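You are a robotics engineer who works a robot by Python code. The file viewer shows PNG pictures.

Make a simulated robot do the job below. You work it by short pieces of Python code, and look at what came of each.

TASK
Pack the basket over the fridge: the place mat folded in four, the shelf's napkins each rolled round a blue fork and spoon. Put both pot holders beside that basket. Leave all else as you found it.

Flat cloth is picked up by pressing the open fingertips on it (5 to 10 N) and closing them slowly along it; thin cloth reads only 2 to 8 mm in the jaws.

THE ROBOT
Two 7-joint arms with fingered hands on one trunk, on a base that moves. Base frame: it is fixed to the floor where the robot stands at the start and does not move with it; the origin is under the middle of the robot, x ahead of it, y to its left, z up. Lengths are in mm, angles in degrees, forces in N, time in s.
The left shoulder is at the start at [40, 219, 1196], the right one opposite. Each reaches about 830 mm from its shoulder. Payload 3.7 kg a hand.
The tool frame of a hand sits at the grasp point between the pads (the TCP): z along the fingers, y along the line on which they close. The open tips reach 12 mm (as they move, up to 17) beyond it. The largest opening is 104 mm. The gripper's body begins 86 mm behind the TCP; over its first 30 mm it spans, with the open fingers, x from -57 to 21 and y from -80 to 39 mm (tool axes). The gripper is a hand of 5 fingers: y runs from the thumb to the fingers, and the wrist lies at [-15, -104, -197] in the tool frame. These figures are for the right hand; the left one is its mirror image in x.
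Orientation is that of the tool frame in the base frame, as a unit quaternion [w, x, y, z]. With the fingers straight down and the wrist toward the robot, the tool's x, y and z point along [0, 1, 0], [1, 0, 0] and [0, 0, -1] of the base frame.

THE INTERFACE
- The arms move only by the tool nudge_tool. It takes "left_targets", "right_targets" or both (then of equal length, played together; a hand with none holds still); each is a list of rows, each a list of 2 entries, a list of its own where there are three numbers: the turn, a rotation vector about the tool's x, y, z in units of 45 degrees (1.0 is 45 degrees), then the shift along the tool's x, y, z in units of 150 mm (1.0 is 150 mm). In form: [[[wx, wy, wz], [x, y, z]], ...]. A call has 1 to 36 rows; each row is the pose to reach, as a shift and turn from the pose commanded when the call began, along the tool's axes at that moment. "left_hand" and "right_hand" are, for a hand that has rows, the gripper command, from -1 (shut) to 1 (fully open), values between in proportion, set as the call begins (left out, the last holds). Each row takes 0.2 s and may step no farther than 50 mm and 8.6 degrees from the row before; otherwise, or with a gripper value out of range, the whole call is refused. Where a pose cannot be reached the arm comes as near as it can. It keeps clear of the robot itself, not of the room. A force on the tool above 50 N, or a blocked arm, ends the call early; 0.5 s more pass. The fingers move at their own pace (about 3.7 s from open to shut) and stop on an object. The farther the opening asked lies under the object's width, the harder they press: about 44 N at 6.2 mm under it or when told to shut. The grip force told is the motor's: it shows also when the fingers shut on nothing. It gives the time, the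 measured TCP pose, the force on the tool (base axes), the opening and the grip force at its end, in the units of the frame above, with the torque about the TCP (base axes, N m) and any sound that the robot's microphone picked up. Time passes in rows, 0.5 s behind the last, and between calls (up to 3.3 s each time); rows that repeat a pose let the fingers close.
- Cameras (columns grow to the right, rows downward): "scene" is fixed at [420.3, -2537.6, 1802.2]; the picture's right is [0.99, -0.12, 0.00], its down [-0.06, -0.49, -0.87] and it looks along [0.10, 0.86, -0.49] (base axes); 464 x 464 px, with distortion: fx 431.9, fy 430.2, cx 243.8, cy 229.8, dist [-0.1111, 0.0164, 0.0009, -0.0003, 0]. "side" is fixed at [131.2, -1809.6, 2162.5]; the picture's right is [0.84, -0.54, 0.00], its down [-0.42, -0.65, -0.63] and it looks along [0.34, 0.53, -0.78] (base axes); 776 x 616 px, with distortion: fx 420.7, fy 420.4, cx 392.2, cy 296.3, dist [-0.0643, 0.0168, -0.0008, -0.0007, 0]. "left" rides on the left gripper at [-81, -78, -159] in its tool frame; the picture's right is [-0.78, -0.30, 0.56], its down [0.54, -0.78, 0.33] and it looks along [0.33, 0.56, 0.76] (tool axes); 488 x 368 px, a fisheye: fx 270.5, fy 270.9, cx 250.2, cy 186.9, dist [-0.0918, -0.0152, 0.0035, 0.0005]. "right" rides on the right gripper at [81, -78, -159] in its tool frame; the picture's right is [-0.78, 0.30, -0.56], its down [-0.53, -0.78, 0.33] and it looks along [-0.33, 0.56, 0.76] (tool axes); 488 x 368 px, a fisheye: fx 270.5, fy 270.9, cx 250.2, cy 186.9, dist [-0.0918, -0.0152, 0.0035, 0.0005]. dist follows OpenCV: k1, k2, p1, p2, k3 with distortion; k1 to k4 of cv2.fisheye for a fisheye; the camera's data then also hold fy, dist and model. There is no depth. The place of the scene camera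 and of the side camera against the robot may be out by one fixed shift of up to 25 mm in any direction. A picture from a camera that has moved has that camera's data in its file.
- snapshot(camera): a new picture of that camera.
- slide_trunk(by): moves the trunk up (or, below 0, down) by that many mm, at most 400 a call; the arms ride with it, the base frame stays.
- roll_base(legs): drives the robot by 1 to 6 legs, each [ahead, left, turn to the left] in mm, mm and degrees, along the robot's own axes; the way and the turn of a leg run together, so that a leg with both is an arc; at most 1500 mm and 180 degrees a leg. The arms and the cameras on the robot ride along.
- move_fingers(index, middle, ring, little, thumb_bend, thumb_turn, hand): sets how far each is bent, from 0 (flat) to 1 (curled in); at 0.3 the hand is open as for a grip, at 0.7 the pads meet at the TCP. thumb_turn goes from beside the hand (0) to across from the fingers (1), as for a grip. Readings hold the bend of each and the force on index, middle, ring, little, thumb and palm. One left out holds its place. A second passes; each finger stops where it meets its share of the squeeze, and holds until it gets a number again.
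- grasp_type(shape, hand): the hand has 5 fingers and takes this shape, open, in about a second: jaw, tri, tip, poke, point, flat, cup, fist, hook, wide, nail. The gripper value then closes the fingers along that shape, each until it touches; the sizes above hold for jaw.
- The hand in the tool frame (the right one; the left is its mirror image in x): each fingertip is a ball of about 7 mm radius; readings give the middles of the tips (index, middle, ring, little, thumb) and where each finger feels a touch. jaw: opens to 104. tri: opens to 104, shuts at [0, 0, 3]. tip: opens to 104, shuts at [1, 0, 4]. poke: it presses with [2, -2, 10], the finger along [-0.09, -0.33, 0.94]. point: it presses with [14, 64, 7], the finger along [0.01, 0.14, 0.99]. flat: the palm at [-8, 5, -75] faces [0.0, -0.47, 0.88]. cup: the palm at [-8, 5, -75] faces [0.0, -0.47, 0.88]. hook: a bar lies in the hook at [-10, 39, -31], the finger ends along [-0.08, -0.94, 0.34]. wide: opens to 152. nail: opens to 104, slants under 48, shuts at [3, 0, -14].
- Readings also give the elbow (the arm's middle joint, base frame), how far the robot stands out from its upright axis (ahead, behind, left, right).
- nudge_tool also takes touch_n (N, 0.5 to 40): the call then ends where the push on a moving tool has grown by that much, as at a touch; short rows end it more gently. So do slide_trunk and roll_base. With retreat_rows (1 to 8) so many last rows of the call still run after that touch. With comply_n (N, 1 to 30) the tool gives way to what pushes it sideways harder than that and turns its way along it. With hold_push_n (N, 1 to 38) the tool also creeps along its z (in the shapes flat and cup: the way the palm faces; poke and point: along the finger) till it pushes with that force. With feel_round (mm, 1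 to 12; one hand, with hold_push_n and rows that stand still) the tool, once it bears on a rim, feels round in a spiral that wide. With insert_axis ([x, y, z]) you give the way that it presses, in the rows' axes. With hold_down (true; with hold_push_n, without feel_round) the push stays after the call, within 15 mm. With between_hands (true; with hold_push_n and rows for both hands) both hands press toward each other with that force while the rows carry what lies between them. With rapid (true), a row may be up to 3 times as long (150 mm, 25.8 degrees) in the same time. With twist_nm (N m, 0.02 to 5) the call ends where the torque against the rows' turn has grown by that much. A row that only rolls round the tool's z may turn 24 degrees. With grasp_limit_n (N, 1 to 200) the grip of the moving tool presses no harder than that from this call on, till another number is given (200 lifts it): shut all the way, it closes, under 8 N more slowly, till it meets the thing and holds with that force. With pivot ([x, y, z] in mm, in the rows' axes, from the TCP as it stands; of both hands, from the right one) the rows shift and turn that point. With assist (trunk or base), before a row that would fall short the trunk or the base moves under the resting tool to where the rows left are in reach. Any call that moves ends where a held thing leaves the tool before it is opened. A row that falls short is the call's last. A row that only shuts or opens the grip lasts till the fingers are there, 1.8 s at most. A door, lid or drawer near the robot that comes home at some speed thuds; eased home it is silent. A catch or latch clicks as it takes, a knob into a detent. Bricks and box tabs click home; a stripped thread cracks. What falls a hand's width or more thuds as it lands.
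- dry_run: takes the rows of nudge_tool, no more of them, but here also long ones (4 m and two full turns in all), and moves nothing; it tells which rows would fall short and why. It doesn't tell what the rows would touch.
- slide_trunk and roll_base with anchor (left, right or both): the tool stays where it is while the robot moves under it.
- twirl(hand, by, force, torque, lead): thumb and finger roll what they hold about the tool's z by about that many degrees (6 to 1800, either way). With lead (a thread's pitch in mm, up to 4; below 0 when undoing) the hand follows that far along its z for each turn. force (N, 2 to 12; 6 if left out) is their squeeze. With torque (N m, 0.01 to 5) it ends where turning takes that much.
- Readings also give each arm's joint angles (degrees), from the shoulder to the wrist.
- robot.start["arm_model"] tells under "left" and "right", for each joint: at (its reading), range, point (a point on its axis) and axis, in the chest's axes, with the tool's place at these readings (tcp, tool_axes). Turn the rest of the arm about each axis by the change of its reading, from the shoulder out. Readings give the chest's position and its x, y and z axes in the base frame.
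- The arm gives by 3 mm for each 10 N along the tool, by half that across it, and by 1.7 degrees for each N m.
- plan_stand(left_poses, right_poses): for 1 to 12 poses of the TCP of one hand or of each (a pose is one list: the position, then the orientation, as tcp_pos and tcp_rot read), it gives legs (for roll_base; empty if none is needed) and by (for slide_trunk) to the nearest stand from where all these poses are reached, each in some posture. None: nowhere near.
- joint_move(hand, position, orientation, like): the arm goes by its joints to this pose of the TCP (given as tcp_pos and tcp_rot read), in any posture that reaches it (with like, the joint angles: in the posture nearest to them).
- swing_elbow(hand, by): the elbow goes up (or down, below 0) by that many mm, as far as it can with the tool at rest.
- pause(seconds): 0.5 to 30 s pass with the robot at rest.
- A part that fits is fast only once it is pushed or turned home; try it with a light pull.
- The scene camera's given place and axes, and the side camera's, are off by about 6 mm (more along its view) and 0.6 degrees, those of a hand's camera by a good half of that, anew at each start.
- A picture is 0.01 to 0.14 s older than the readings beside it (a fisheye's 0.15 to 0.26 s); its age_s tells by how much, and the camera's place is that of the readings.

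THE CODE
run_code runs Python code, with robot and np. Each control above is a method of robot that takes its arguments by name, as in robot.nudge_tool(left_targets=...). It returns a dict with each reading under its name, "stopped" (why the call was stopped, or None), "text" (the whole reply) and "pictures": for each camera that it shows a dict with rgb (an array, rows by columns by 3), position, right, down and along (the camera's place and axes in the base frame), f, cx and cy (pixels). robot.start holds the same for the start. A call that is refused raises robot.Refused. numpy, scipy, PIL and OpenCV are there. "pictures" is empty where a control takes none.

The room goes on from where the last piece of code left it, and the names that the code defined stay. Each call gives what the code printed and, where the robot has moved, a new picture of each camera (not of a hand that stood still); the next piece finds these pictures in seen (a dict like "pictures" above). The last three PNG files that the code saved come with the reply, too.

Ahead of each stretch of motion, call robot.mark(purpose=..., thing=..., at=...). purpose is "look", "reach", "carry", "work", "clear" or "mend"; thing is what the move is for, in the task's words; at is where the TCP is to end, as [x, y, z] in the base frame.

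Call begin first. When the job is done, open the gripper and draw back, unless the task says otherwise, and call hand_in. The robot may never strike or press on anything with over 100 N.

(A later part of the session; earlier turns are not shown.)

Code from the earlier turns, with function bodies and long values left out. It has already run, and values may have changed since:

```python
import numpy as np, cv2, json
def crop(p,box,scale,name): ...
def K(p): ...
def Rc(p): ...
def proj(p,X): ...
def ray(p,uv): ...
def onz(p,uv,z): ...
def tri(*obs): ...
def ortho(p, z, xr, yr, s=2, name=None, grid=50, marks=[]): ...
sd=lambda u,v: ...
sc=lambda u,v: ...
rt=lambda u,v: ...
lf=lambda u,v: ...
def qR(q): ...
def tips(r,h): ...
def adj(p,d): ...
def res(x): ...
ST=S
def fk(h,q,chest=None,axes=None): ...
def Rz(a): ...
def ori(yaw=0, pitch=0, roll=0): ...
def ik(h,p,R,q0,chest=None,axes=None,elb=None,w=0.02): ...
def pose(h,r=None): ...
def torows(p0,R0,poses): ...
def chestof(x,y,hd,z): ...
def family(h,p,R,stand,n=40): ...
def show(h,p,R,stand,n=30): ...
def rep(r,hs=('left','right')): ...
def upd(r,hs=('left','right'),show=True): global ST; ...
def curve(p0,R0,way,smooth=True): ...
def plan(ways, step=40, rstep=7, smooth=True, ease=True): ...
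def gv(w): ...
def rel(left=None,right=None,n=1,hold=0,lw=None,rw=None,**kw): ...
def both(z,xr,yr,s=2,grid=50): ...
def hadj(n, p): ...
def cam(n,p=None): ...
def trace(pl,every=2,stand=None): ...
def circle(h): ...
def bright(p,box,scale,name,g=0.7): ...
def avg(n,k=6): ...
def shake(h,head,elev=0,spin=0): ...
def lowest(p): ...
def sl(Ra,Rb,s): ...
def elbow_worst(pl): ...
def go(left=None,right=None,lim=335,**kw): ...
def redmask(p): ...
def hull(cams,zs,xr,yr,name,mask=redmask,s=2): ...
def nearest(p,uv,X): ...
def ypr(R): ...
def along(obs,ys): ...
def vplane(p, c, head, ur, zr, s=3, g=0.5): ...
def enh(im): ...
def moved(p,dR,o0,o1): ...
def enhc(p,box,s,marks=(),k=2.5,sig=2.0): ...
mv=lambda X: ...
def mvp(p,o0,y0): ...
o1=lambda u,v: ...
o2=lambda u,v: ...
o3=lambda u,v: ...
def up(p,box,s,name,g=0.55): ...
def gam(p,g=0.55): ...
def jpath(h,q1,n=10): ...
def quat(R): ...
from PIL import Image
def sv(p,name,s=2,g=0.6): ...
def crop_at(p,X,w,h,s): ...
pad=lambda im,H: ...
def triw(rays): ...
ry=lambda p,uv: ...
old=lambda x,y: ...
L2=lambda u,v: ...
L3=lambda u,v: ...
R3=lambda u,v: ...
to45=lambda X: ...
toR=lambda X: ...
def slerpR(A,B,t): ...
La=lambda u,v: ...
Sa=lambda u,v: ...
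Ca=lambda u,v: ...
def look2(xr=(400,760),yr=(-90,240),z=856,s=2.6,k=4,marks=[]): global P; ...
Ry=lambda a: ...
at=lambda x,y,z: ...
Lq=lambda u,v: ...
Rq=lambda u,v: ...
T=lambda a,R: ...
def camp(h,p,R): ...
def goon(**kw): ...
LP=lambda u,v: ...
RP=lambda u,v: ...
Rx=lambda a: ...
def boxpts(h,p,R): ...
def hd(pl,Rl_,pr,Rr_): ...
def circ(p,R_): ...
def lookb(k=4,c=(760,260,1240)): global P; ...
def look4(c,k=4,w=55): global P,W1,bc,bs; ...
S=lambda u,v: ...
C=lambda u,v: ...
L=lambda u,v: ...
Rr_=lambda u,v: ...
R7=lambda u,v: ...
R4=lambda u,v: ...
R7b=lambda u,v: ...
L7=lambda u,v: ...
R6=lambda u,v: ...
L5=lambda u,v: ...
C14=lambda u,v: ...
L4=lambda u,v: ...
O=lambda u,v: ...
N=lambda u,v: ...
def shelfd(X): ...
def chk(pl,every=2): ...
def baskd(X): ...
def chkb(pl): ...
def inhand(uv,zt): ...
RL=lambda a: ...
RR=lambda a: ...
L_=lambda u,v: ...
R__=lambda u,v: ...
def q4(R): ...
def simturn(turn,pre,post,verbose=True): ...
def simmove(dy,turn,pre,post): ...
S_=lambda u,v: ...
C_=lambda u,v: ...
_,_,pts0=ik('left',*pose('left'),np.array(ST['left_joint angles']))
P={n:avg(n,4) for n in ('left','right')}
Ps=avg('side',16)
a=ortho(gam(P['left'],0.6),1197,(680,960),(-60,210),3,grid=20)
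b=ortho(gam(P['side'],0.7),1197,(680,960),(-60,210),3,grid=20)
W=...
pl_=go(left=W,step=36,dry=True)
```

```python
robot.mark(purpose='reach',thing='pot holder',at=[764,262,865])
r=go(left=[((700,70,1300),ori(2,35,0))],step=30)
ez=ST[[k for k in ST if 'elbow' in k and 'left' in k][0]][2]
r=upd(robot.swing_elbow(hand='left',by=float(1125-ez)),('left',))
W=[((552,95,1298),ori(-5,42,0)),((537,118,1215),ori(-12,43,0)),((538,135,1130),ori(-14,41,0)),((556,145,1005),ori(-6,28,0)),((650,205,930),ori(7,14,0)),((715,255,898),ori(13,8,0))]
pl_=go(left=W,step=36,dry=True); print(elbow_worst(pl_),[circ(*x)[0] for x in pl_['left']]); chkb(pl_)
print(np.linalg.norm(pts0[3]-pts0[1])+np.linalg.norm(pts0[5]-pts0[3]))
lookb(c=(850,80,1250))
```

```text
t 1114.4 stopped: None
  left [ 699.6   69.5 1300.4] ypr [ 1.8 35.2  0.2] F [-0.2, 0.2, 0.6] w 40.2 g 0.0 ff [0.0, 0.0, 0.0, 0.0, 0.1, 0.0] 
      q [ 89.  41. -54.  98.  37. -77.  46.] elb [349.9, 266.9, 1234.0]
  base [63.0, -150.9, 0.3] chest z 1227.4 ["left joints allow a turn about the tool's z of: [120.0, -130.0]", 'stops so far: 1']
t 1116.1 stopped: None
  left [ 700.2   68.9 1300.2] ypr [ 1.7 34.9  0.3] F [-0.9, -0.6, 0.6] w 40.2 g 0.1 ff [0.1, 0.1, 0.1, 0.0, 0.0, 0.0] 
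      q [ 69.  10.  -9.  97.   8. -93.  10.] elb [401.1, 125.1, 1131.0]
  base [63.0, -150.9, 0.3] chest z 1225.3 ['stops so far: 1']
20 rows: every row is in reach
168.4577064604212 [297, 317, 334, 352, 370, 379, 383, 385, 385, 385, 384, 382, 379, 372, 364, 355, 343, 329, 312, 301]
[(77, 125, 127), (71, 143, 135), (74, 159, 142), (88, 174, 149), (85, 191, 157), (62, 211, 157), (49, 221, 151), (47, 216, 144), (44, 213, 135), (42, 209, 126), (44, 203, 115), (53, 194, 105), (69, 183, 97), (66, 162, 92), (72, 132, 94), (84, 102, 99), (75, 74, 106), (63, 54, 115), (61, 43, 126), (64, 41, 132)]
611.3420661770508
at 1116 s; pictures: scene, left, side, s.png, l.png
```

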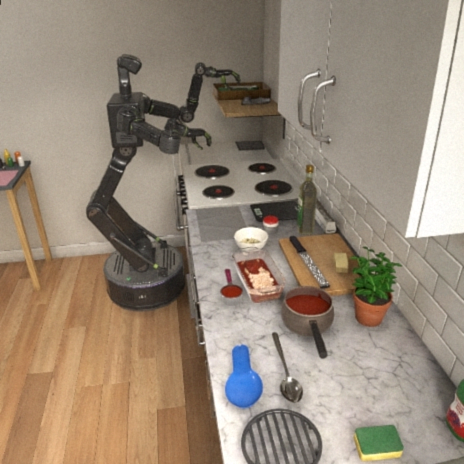

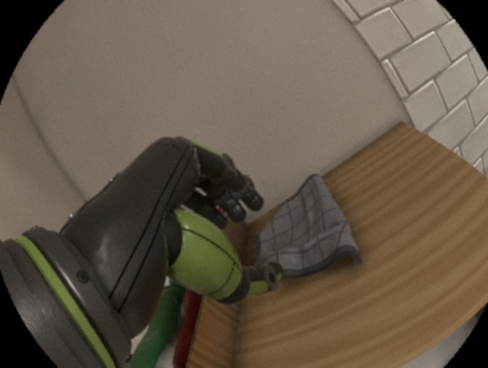

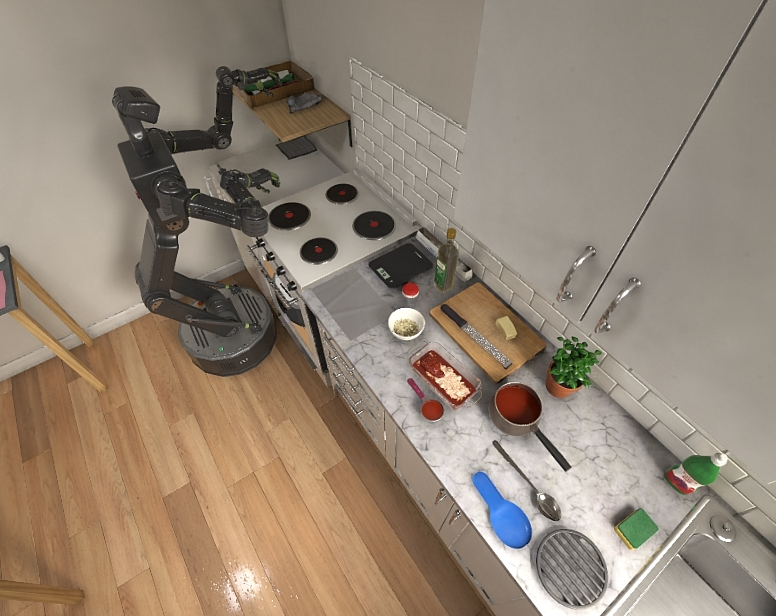

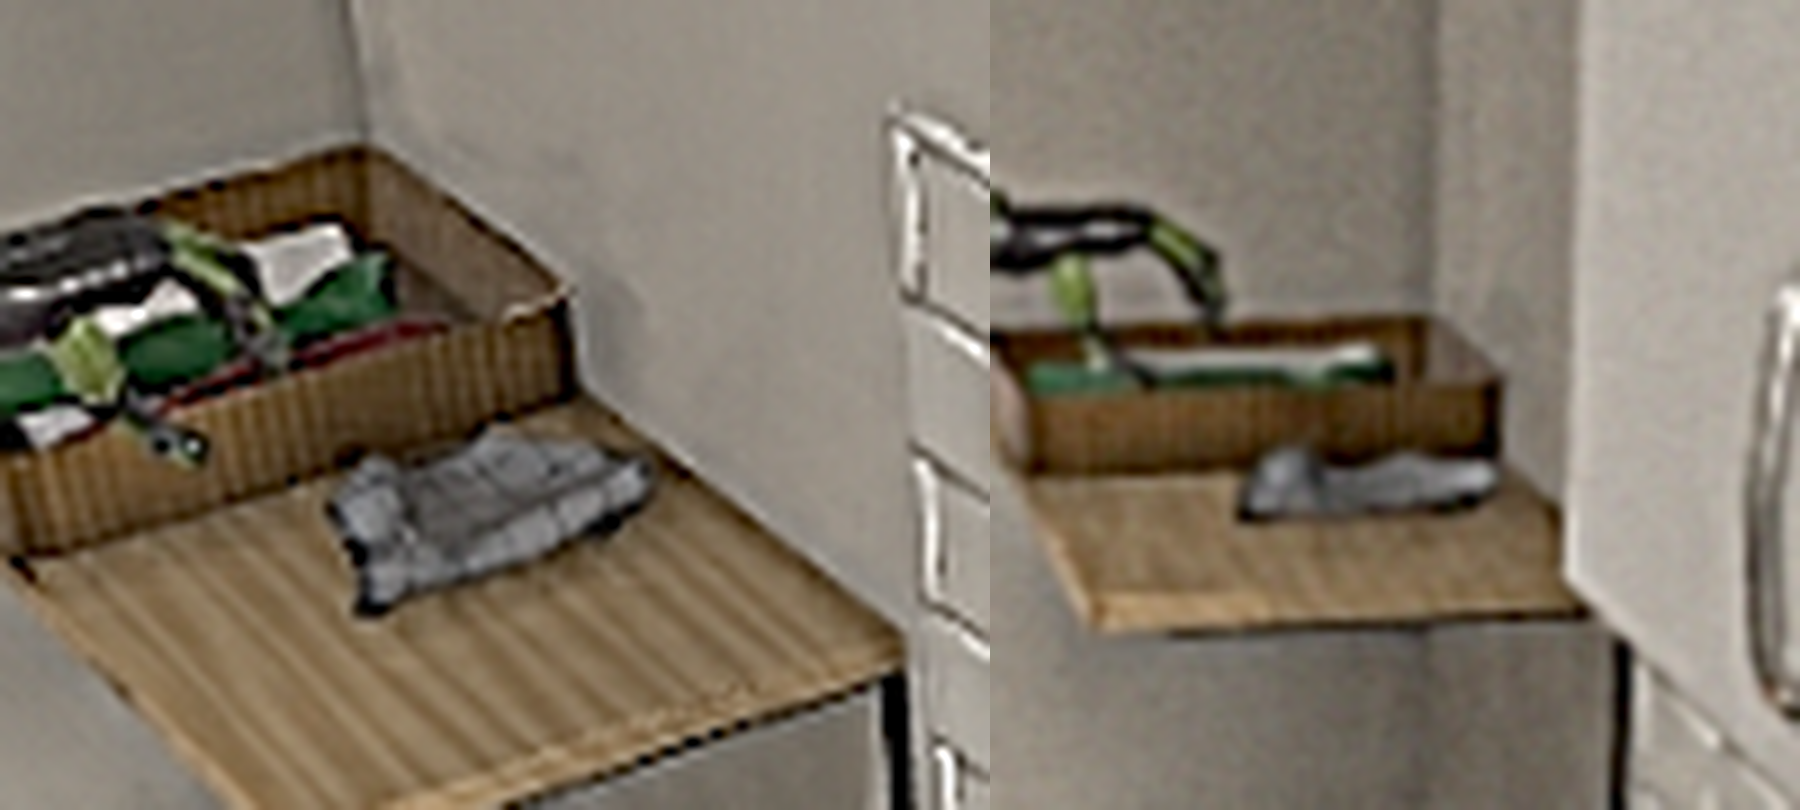

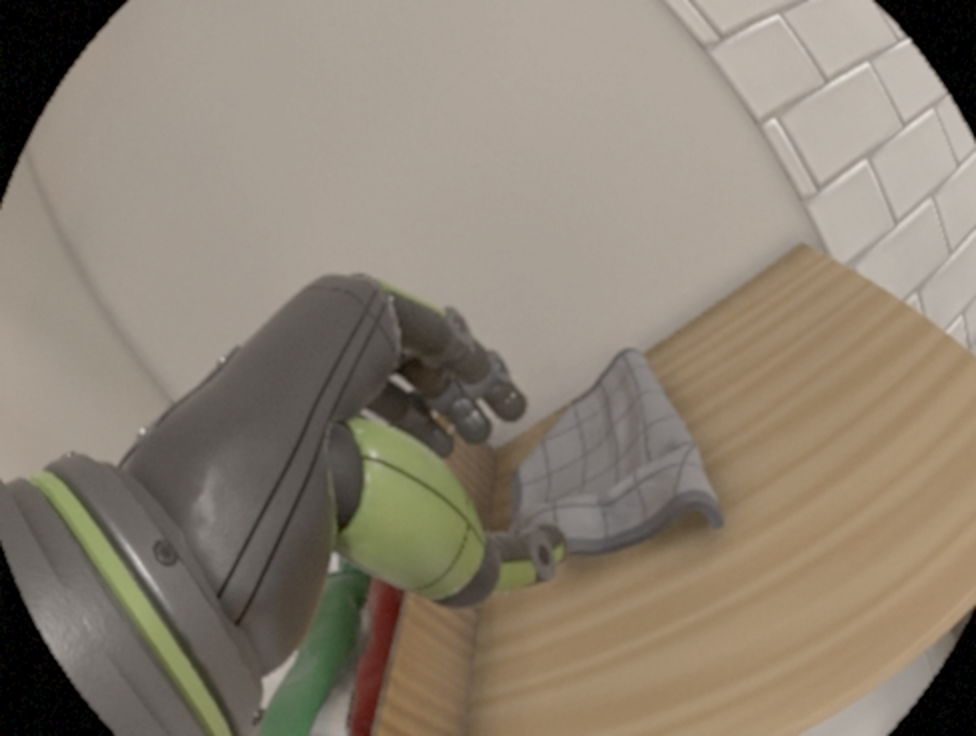

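```python
r=go(left=W,step=36)
P={n:avg(n,4) for n in ('left','right')}
sv(P['left'],'l.png',2,0.6)
a=ortho(gam(P['left'],0.6),853,(680,960),(140,420),2.6,grid=20); Image.fromarray(enh(a)).save('o.png')
```

```text
t 1121.4 stopped: None
  left [716.3 254.7 897.1] ypr [12.9  8.2 -0.4] F [-0.6, -0.2, 0.8] w 40.2 g 0.0 ff [0.0, 0.1, 0.0, 0.0, 0.0, 0.0] 
      q [ 39.  17.   8.  67.  10. -63.  -2.] elb [307.8, 163.9, 1004.0]
  base [63.0, -150.9, 0.3] chest z 1225.3 ["left joints allow a turn about the tool's z of: [60.0, -80.0]", 'stops so far: 1']
at 1121 s; pictures: scene, left, side, l.png, o.png
```

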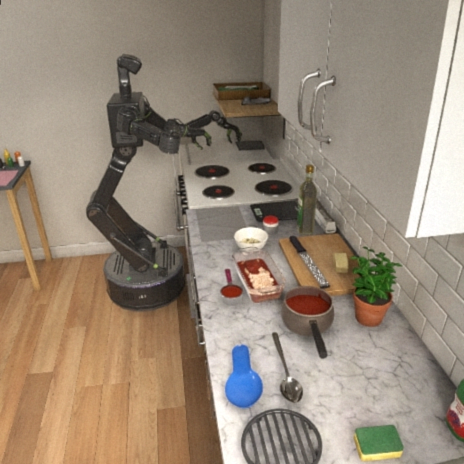

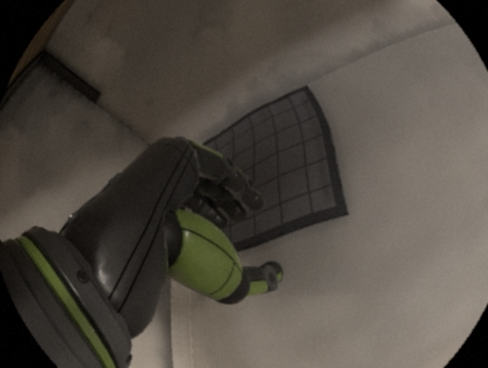

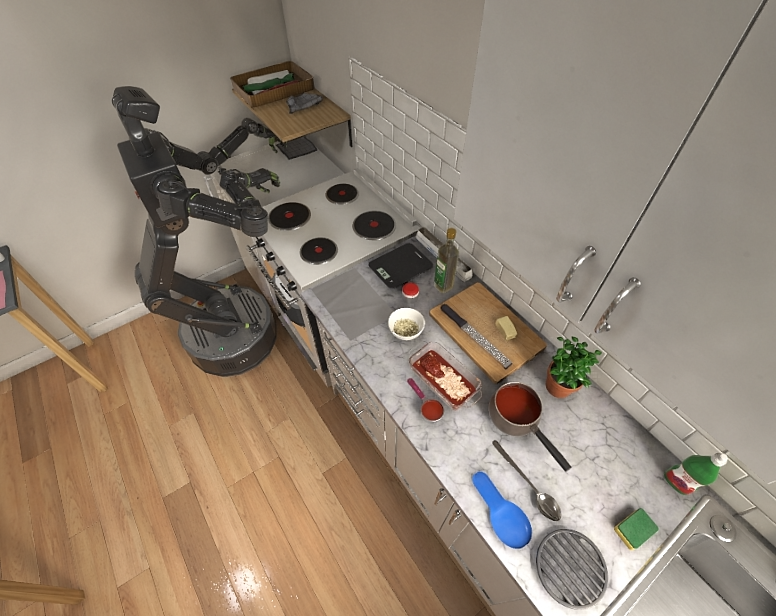

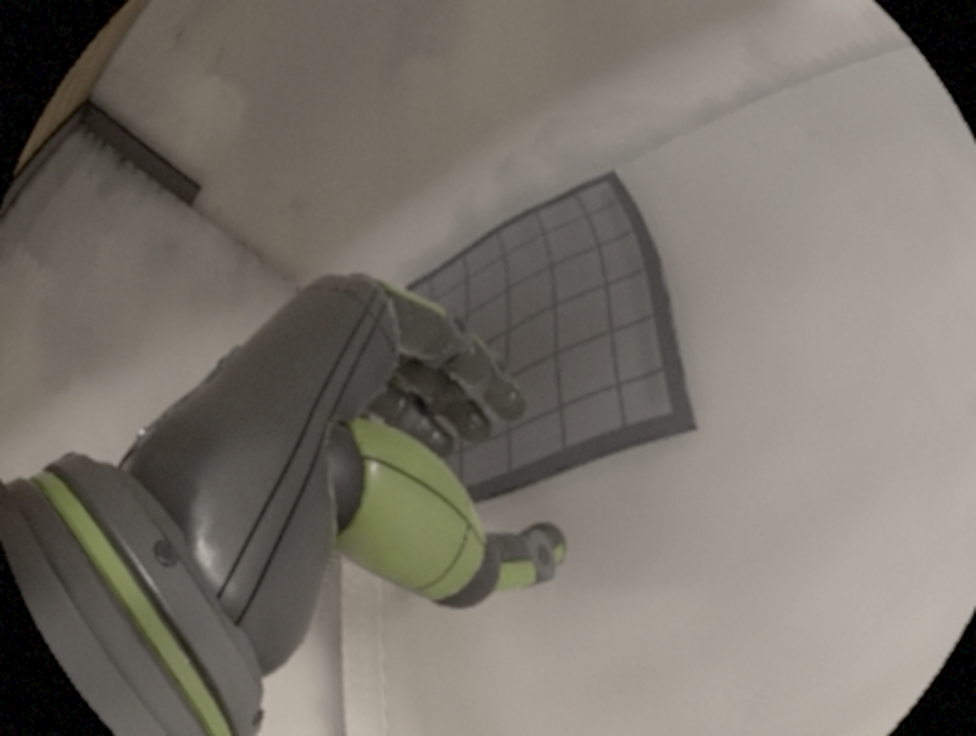

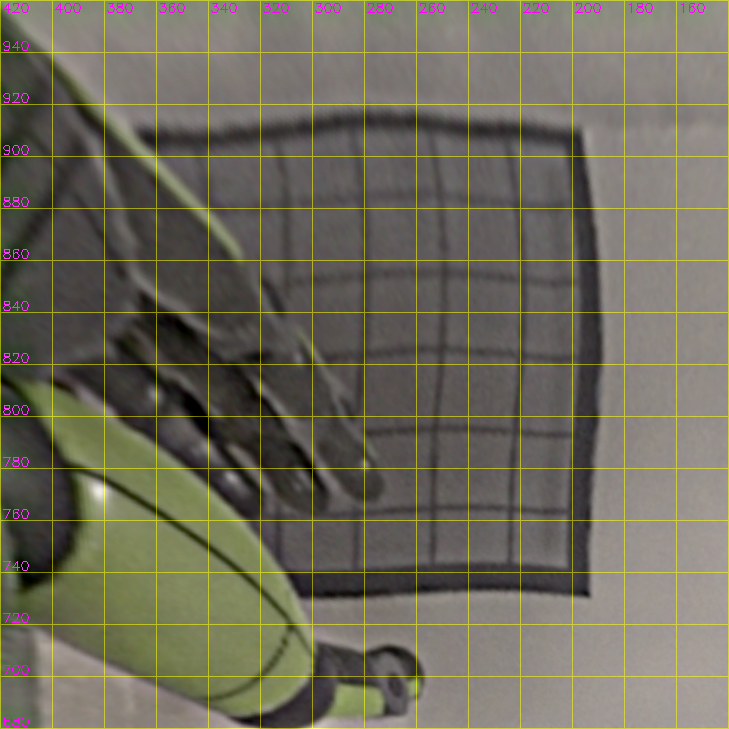

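```python
for y in (255,270):
    for yaw in (6,14):
        for rol in (0,3):
            p=np.array([766,y,861.]); R=ori(yaw,1.8,rol)
            print(y,yaw,rol,circ(p,R)[1],end=' : '); go(left=[(p+[0,0,14],R),(p,R)],step=18,dry=True)
```

```text
255 6 0 608 : 6 rows: every row is in reach
255 6 3 606 : 6 rows: every row is in reach
255 14 0 604 : 6 rows: every row is in reach
255 14 3 604 : 6 rows: every row is in reach
270 6 0 613 : 6 rows: every row is in reach
270 6 3 611 : 6 rows: every row is in reach
270 14 0 609 : 6 rows: every row is in reach
270 14 3 608 : 6 rows: every row is in reach
at 1121 s; pictures: scene, side
```

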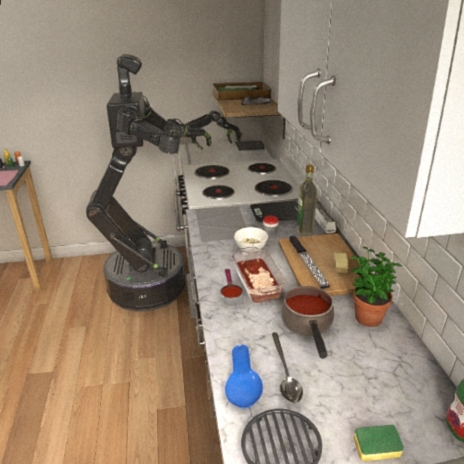

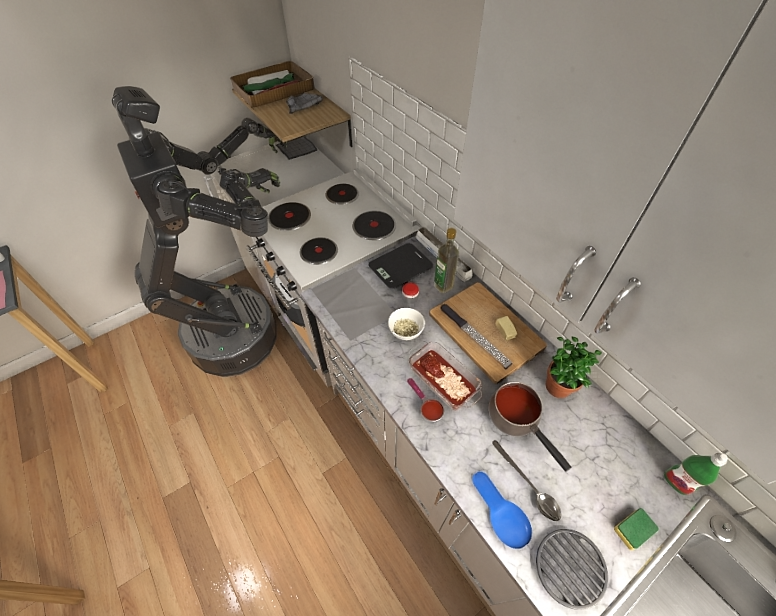

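```python
W=[((754,260,887),ori(13,3,0)),((766,261,877),ori(13,1.6,0))]
r=go(left=W,step=18,lw=37)
r=rel(left=(0,0,-16),n=2,touch_n=3)
r=rel(left=(0,0,0),hold=2,hold_push_n=7)
print(tips(ST,'left').round(1))
P={n:avg(n,4) for n in ('left',)}
sv(P['left'],'l.png',2,0.6)
```

```text
t 1123.7 stopped: None
  left [765.5 261.4 877.9] ypr [13.1  1.6  0.4] F [-0.5, -0.4, 0.9] w 37.7 g 0.1 ff [0.0, 0.1, 0.1, 0.0, 0.0, 0.0] 
      q [ 59.  17.   4.  31.   7. -53.  -5.] elb [371.9, 162.0, 1087.0]
  base [63.0, -150.9, 0.3] chest z 1225.3 ["left joints allow a turn about the tool's z of: [10.0, -40.0]", 'stops so far: 1']
t 1125.1 stopped: stopped in row 2 (left hand): the force on the tool changed by as much as was asked; the commanded pose now lies on the row's line, as far along as the tool got
  left [765.7 260.9 864.1] ypr [13.1  1.4  0.4] F [-0.4, 0.2, 2.8] w 37.1 g 0.0 ff [0.1, 0.1, 0.0, 0.0, 0.0, 0.0] 
      q [ 60.  17.   4.  27.   7. -50.  -5.] elb [374.1, 162.1, 1089.9]
  base [63.0, -150.9, 0.3] chest z 1225.3 ["left joints allow a turn about the tool's z of: [10.0, -30.0]", 'stops so far: 1', "stopped in row 2 (left hand): the force on the tool changed by as much as was asked; the commanded pose now lies on the row's line, as far along as the tool got"]
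t 1126.2 stopped: None
  left [765.9 261.  863.6] ypr [13.1  1.4  0.4] F [-0.9, 0.3, 5.9] w 37.9 g 0.0 ff [0.0, 0.1, 0.1, 0.1, 0.0, 0.0] 
      q [ 60.  17.   4.  26.   7. -49.  -5.] elb [376.2, 162.1, 1094.0]
  base [63.0, -150.9, 0.3] chest z 1225.2 ["left joints allow a turn about the tool's z of: [10.0, -30.0]", 'stops so far: 1']
[[792.1 261.4 859.8]
 [789.7 277.8 860.3]
 [784.7 294.6 864.4]
 [783.5 307.6 876.6]
 [739.9 254.2 859.1]]
at 1126 s; pictures: scene, left, side, l.png
```

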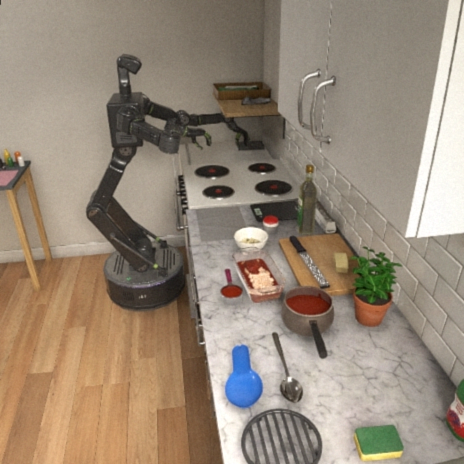

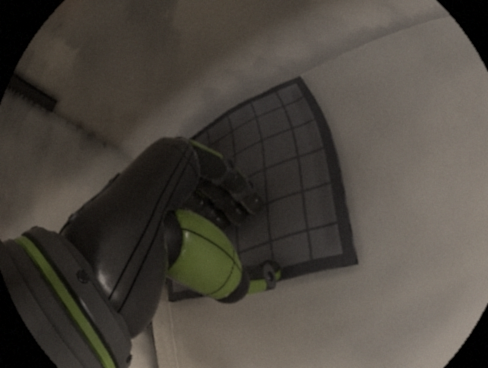

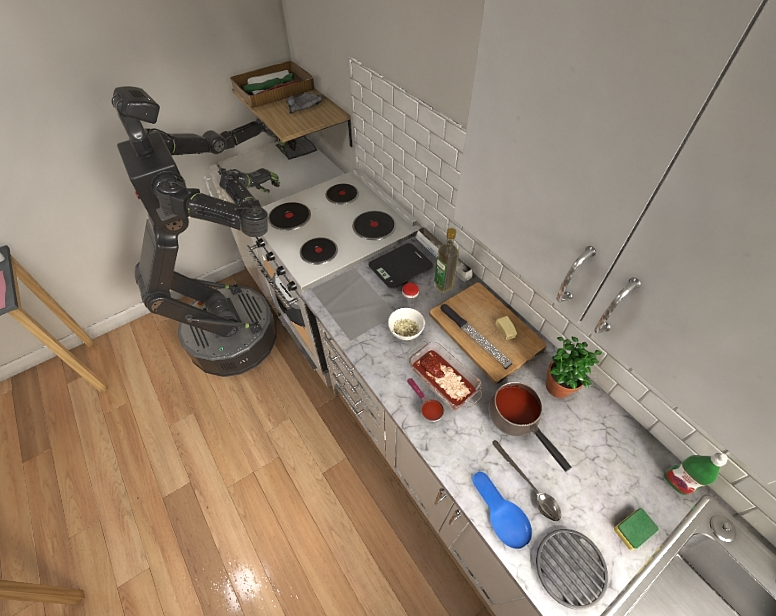

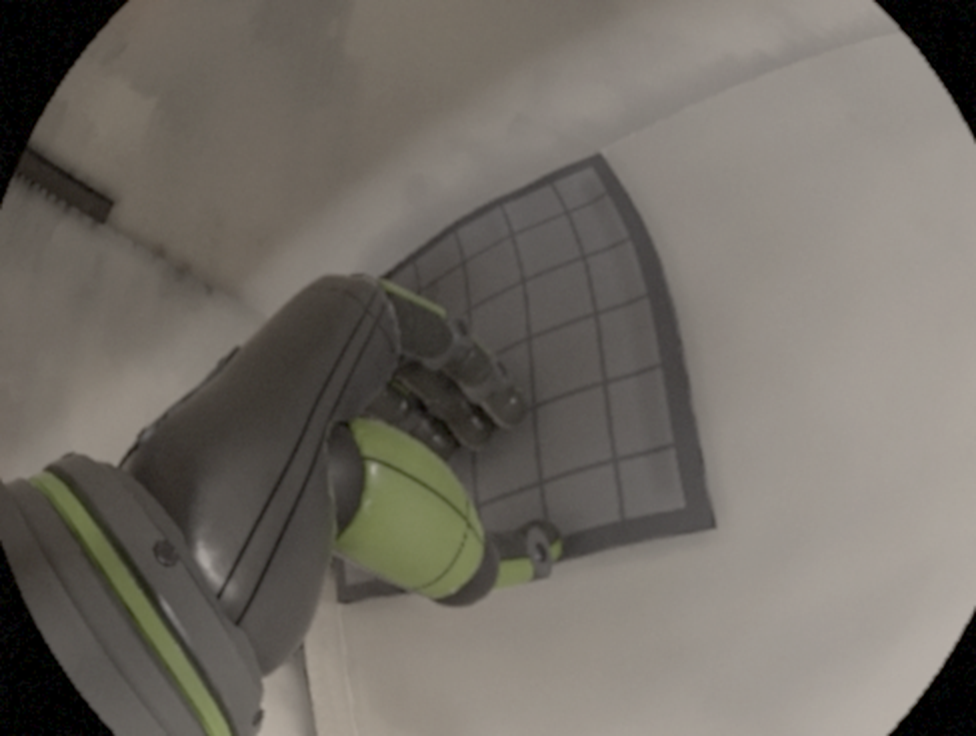

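```python
r=rel(left=(0,0,0),hold=8,hold_push_n=7,lw=0)
robot.mark(purpose='carry',thing='pot holder',at=[660,70,1208])
r=go(left=[((756,256,880),ori(13,3,0)),((715,232,900),ori(12,8,0))],step=14)
P={n:avg(n,4) for n in ('left','right')}
a=np.hstack([gam(P['left'],0.6)['rgb'],gam(P['right'],0.6)['rgb']]); Image.fromarray(a).resize((1952,736),Image.BICUBIC).save('h.png')
```

```text
t 1130.2 stopped: None
  left [766.2 260.8 863.1] ypr [13.2  1.6  0.4] F [-1.6, 0.4, 6.4] w 0.0 g 43.8 ff [0.0, 0.0, 0.0, 0.0, 0.0, 0.0] 
      q [ 61.  17.   4.  25.   7. -48.  -5.] elb [376.2, 162.1, 1094.0]
  base [63.0, -150.9, 0.3] chest z 1225.2 ["left joints allow a turn about the tool's z of: [10.0, -30.0]", 'stops so far: 1']
t 1132.7 stopped: None
  left [713.9 233.4 896.1] ypr [12.1  7.5 -0.3] F [-0.4, -0.2, 0.8] w 0.0 g 43.8 ff [0.0, 0.1, 0.1, 0.0, 0.0, 0.0] 
      q [ 38.  15.   7.  70.   9. -65.  -1.] elb [307.1, 156.0, 999.1]
  base [63.0, -150.9, 0.3] chest z 1225.2 ["left joints allow a turn about the tool's z of: [60.0, -90.0]", 'stops so far: 1']
at 1133 s; pictures: scene, left, side, h.png
```

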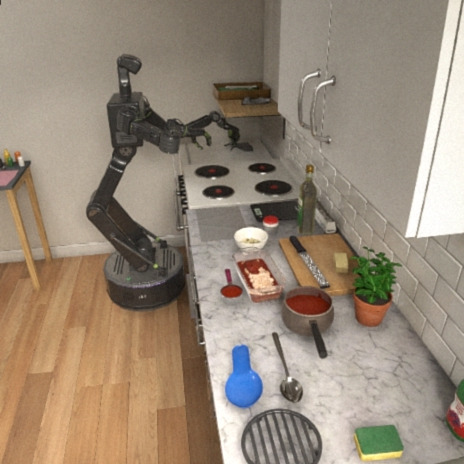

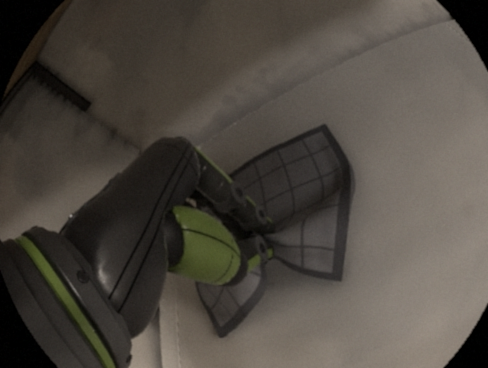

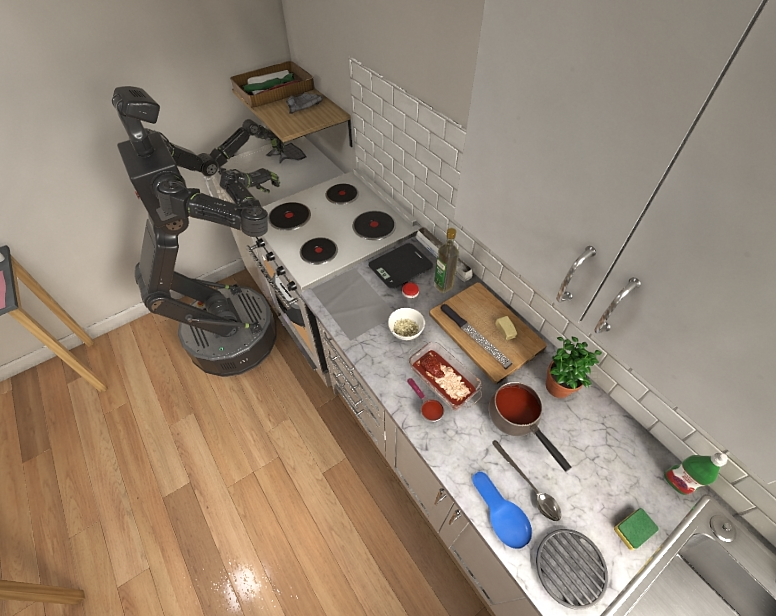

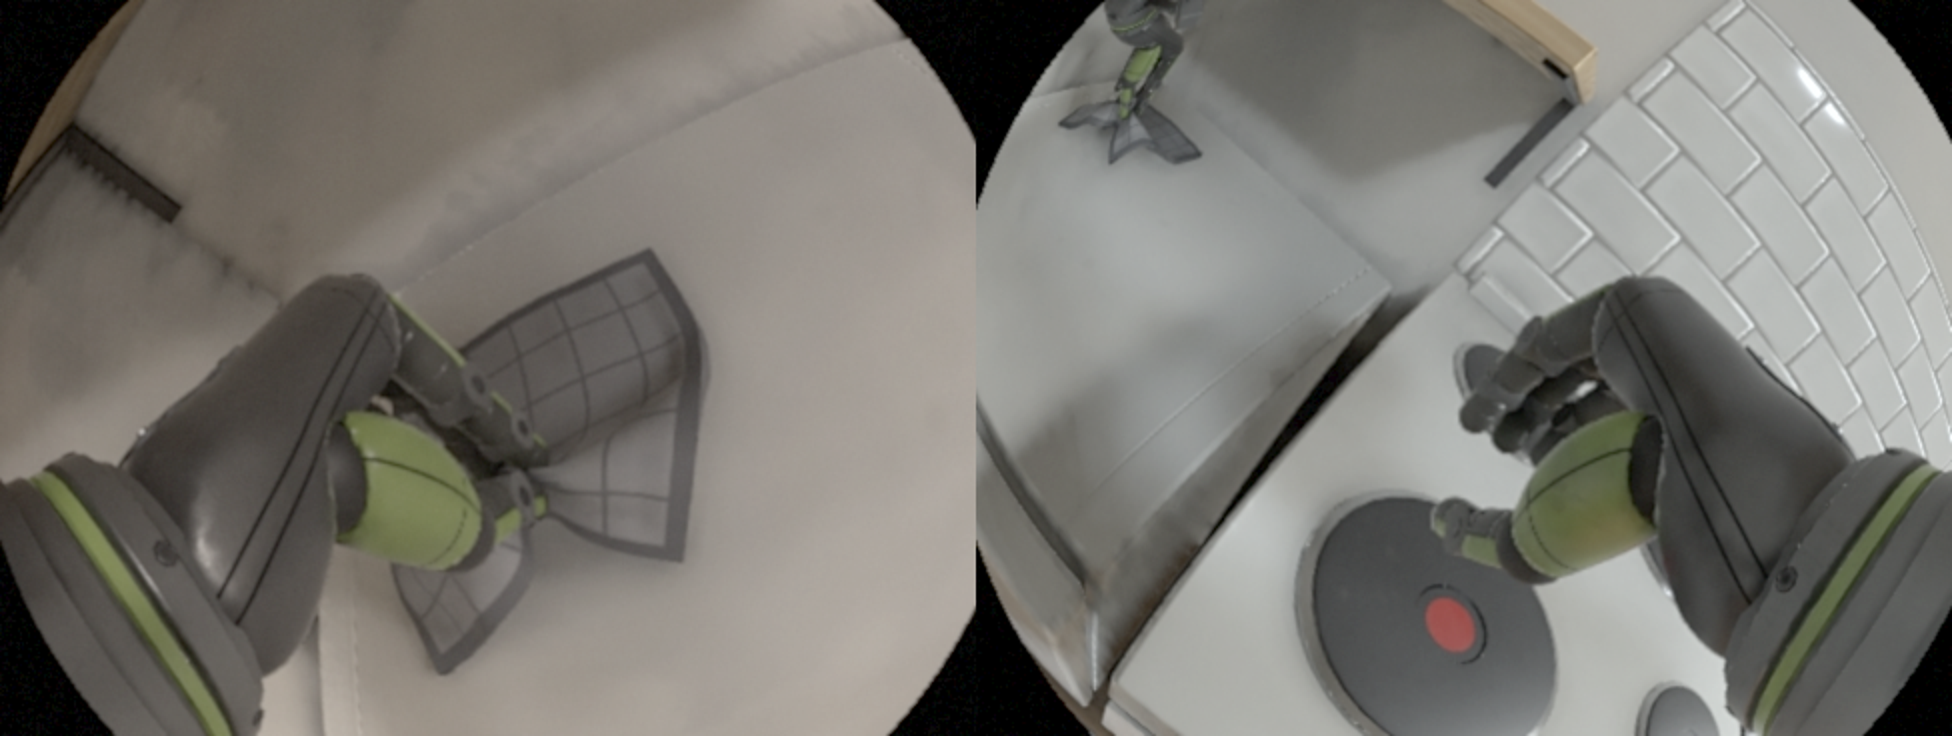

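```python
W=[((630,150,940),ori(8,12,0)),((535,60,1025),ori(2,14,0)),((515,28,1160),ori(-2,18,0)),((522,35,1290),ori(2,21,0)),((565,50,1385),ori(8,35,0))]
pl_=go(left=W,step=34,dry=True); print(elbow_worst(pl_)); chkb(pl_)
r=go(left=W,step=34)
lookb(c=(660,60,1290))
```

```text
21 rows: every row is in reach
265.51853826072096
[(62, 42, 151), (58, 47, 144), (65, 58, 137), (71, 73, 129), (74, 91, 123), (69, 110, 116), (58, 131, 110), (56, 152, 104), (62, 169, 98), (57, 181, 92), (52, 194, 146), (55, 206, 218), (58, 208, 242), (70, 205, 256), (83, 200, 265), (105, 197, 268), (123, 198, 268), (138, 197, 265), (154, 197, 260), (172, 198, 256), (181, 198, 254)]
t 1137.6 stopped: None
  left [ 562.2   47.3 1383.8] ypr [ 8.  35.3  0. ] F [-0.5, -0.2, 0.6] w 0.0 g 43.8 ff [0.1, 0.0, 0.1, 0.1, 0.0, 0.0] 
      q [ 109.   43.  -57.  114.   50. -103.   59.] elb [329.0, 272.0, 1316.0]
  base [63.0, -150.9, 0.3] chest z 1225.0 ["left joints allow a turn about the tool's z of: [200.0, -130.0]", 'stops so far: 1']
at 1138 s; pictures: scene, left, side, s.png, l.png
```

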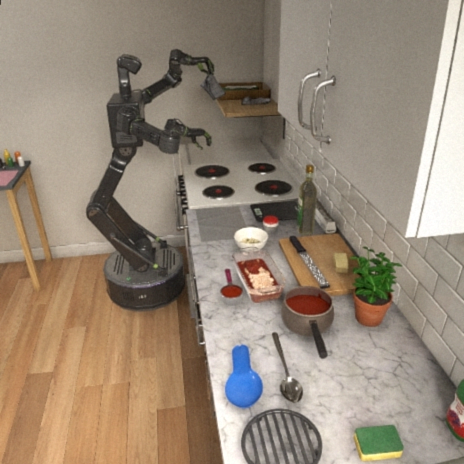

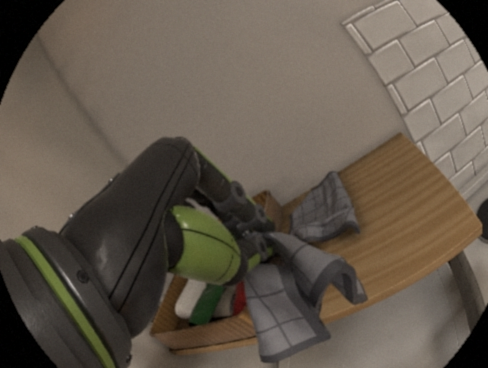

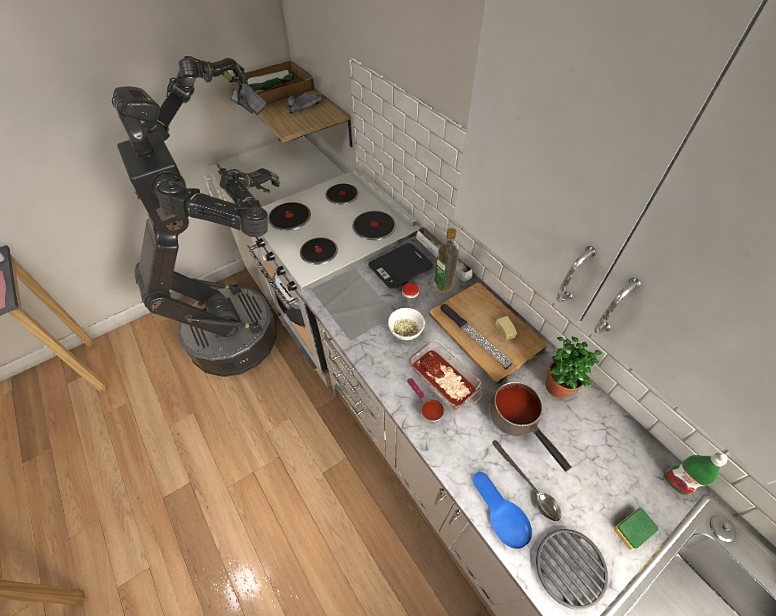

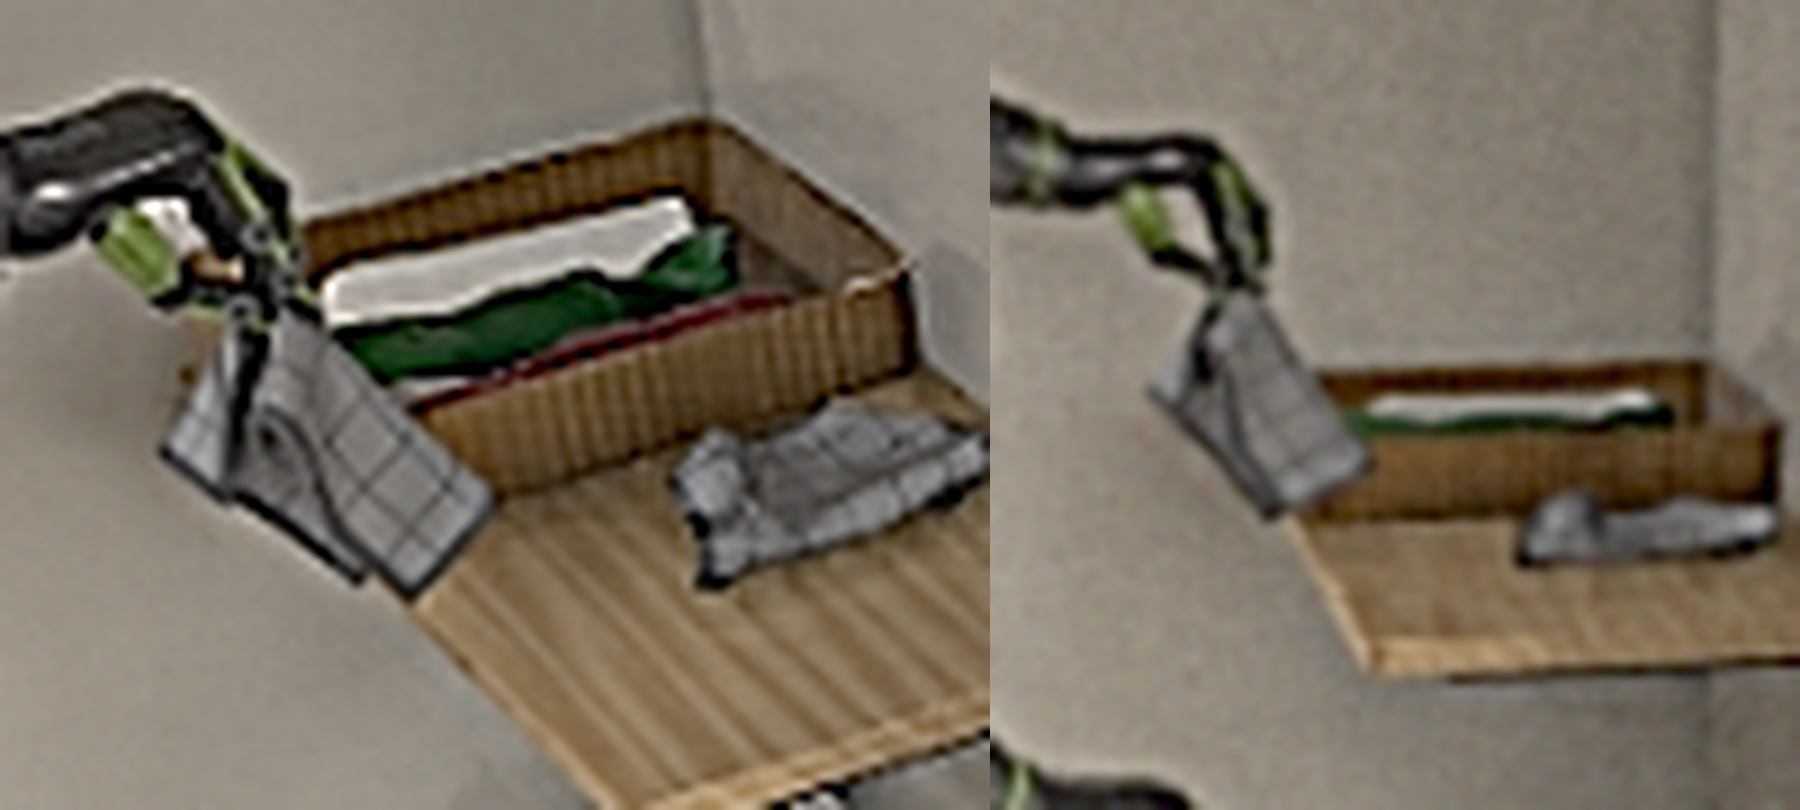

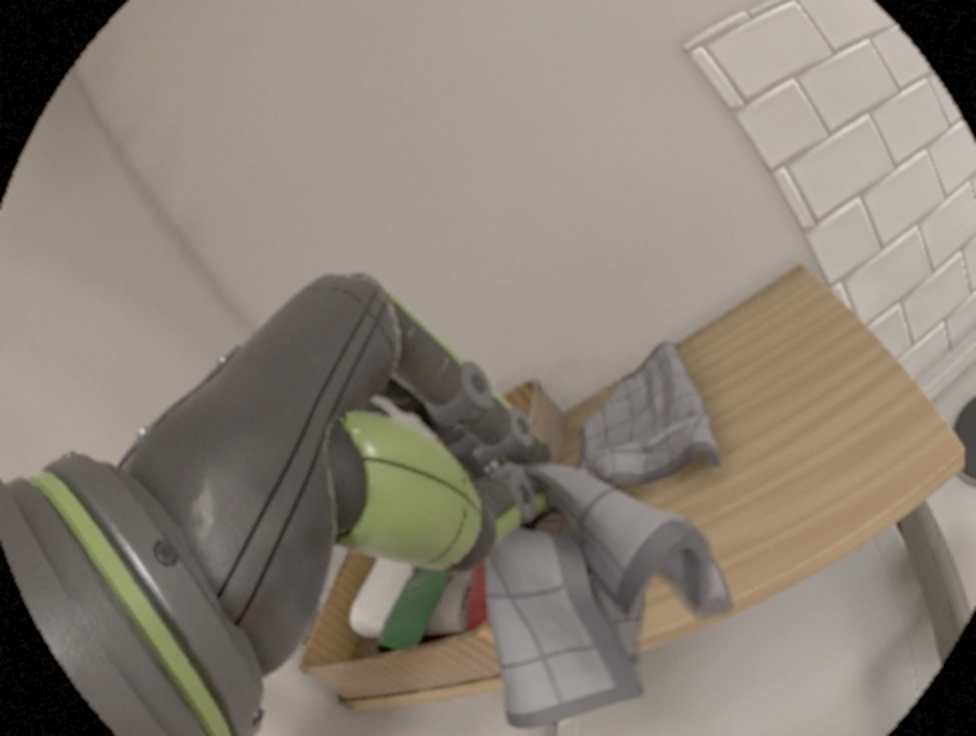

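```python
W=[((650,42,1386),ori(8,42,0)),((715,38,1368),ori(8,47,0)),((722,42,1340),ori(8,47,0)),((700,54,1300),ori(8,42,0))]
W2=[((675,58,1272),ori(8,30,0)),((660,56,1250),ori(8,17,0)),((666,56,1222),ori(8,7,0))]
pl_=go(left=W+W2,step=20,dry=True); print(elbow_worst(pl_),[circ(*x)[0] for x in pl_['left']]); chkb(pl_)
```

```text
18 rows: every row is in reach
267.10455613861893 [290, 285, 280, 275, 269, 263, 256, 251, 252, 257, 265, 274, 277, 279, 276, 270, 260, 255]
[(178, 223, 270), (171, 218, 266), (165, 211, 262), (161, 203, 258), (159, 193, 253), (158, 182, 248), (155, 170, 243), (149, 157, 239), (136, 146, 241), (121, 137, 246), (106, 136, 254), (94, 138, 263), (86, 141, 267), (80, 145, 268), (78, 146, 264), (73, 141, 257), (59, 128, 247), (49, 121, 242)]
at 1141 s; pictures: scene, side
```

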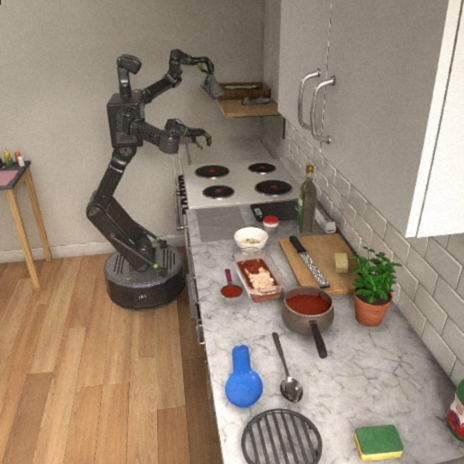

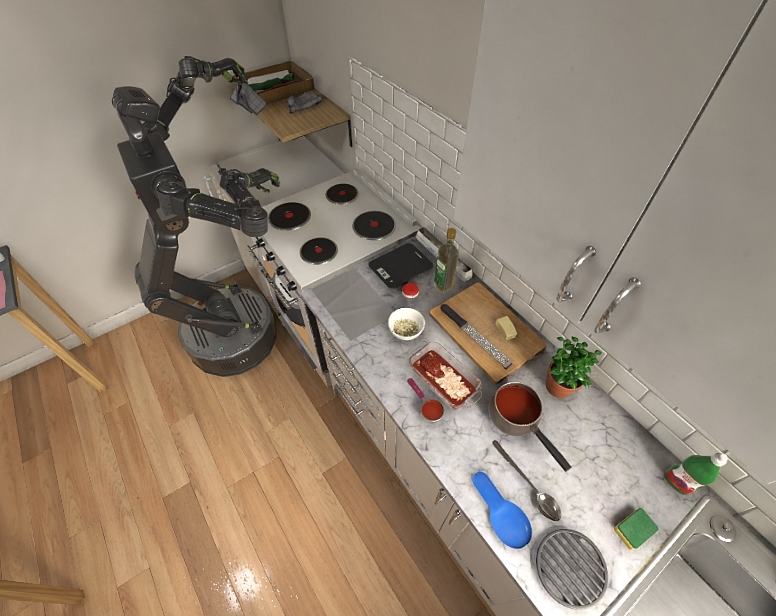

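```python
r=go(left=W,step=20)
lookb(c=(740,60,1250))
```

```text
t 1143.7 stopped: None
  left [ 699.6   54.6 1299.3] ypr [ 8.  41.8 -0.1] F [-0.4, -0.2, 0.8] w 0.0 g 44.1 ff [0.0, 0.1, 0.1, 0.0, 0.0, 0.1] 
      q [ 95.  42. -67. 102.  28. -78.  61.] elb [348.9, 267.2, 1252.0]
  base [63.0, -150.9, 0.3] chest z 1223.6 ["left joints allow a turn about the tool's z of: [160.0, -150.0]", 'stops so far: 1']
at 1144 s; pictures: scene, left, side, s.png, l.png
```

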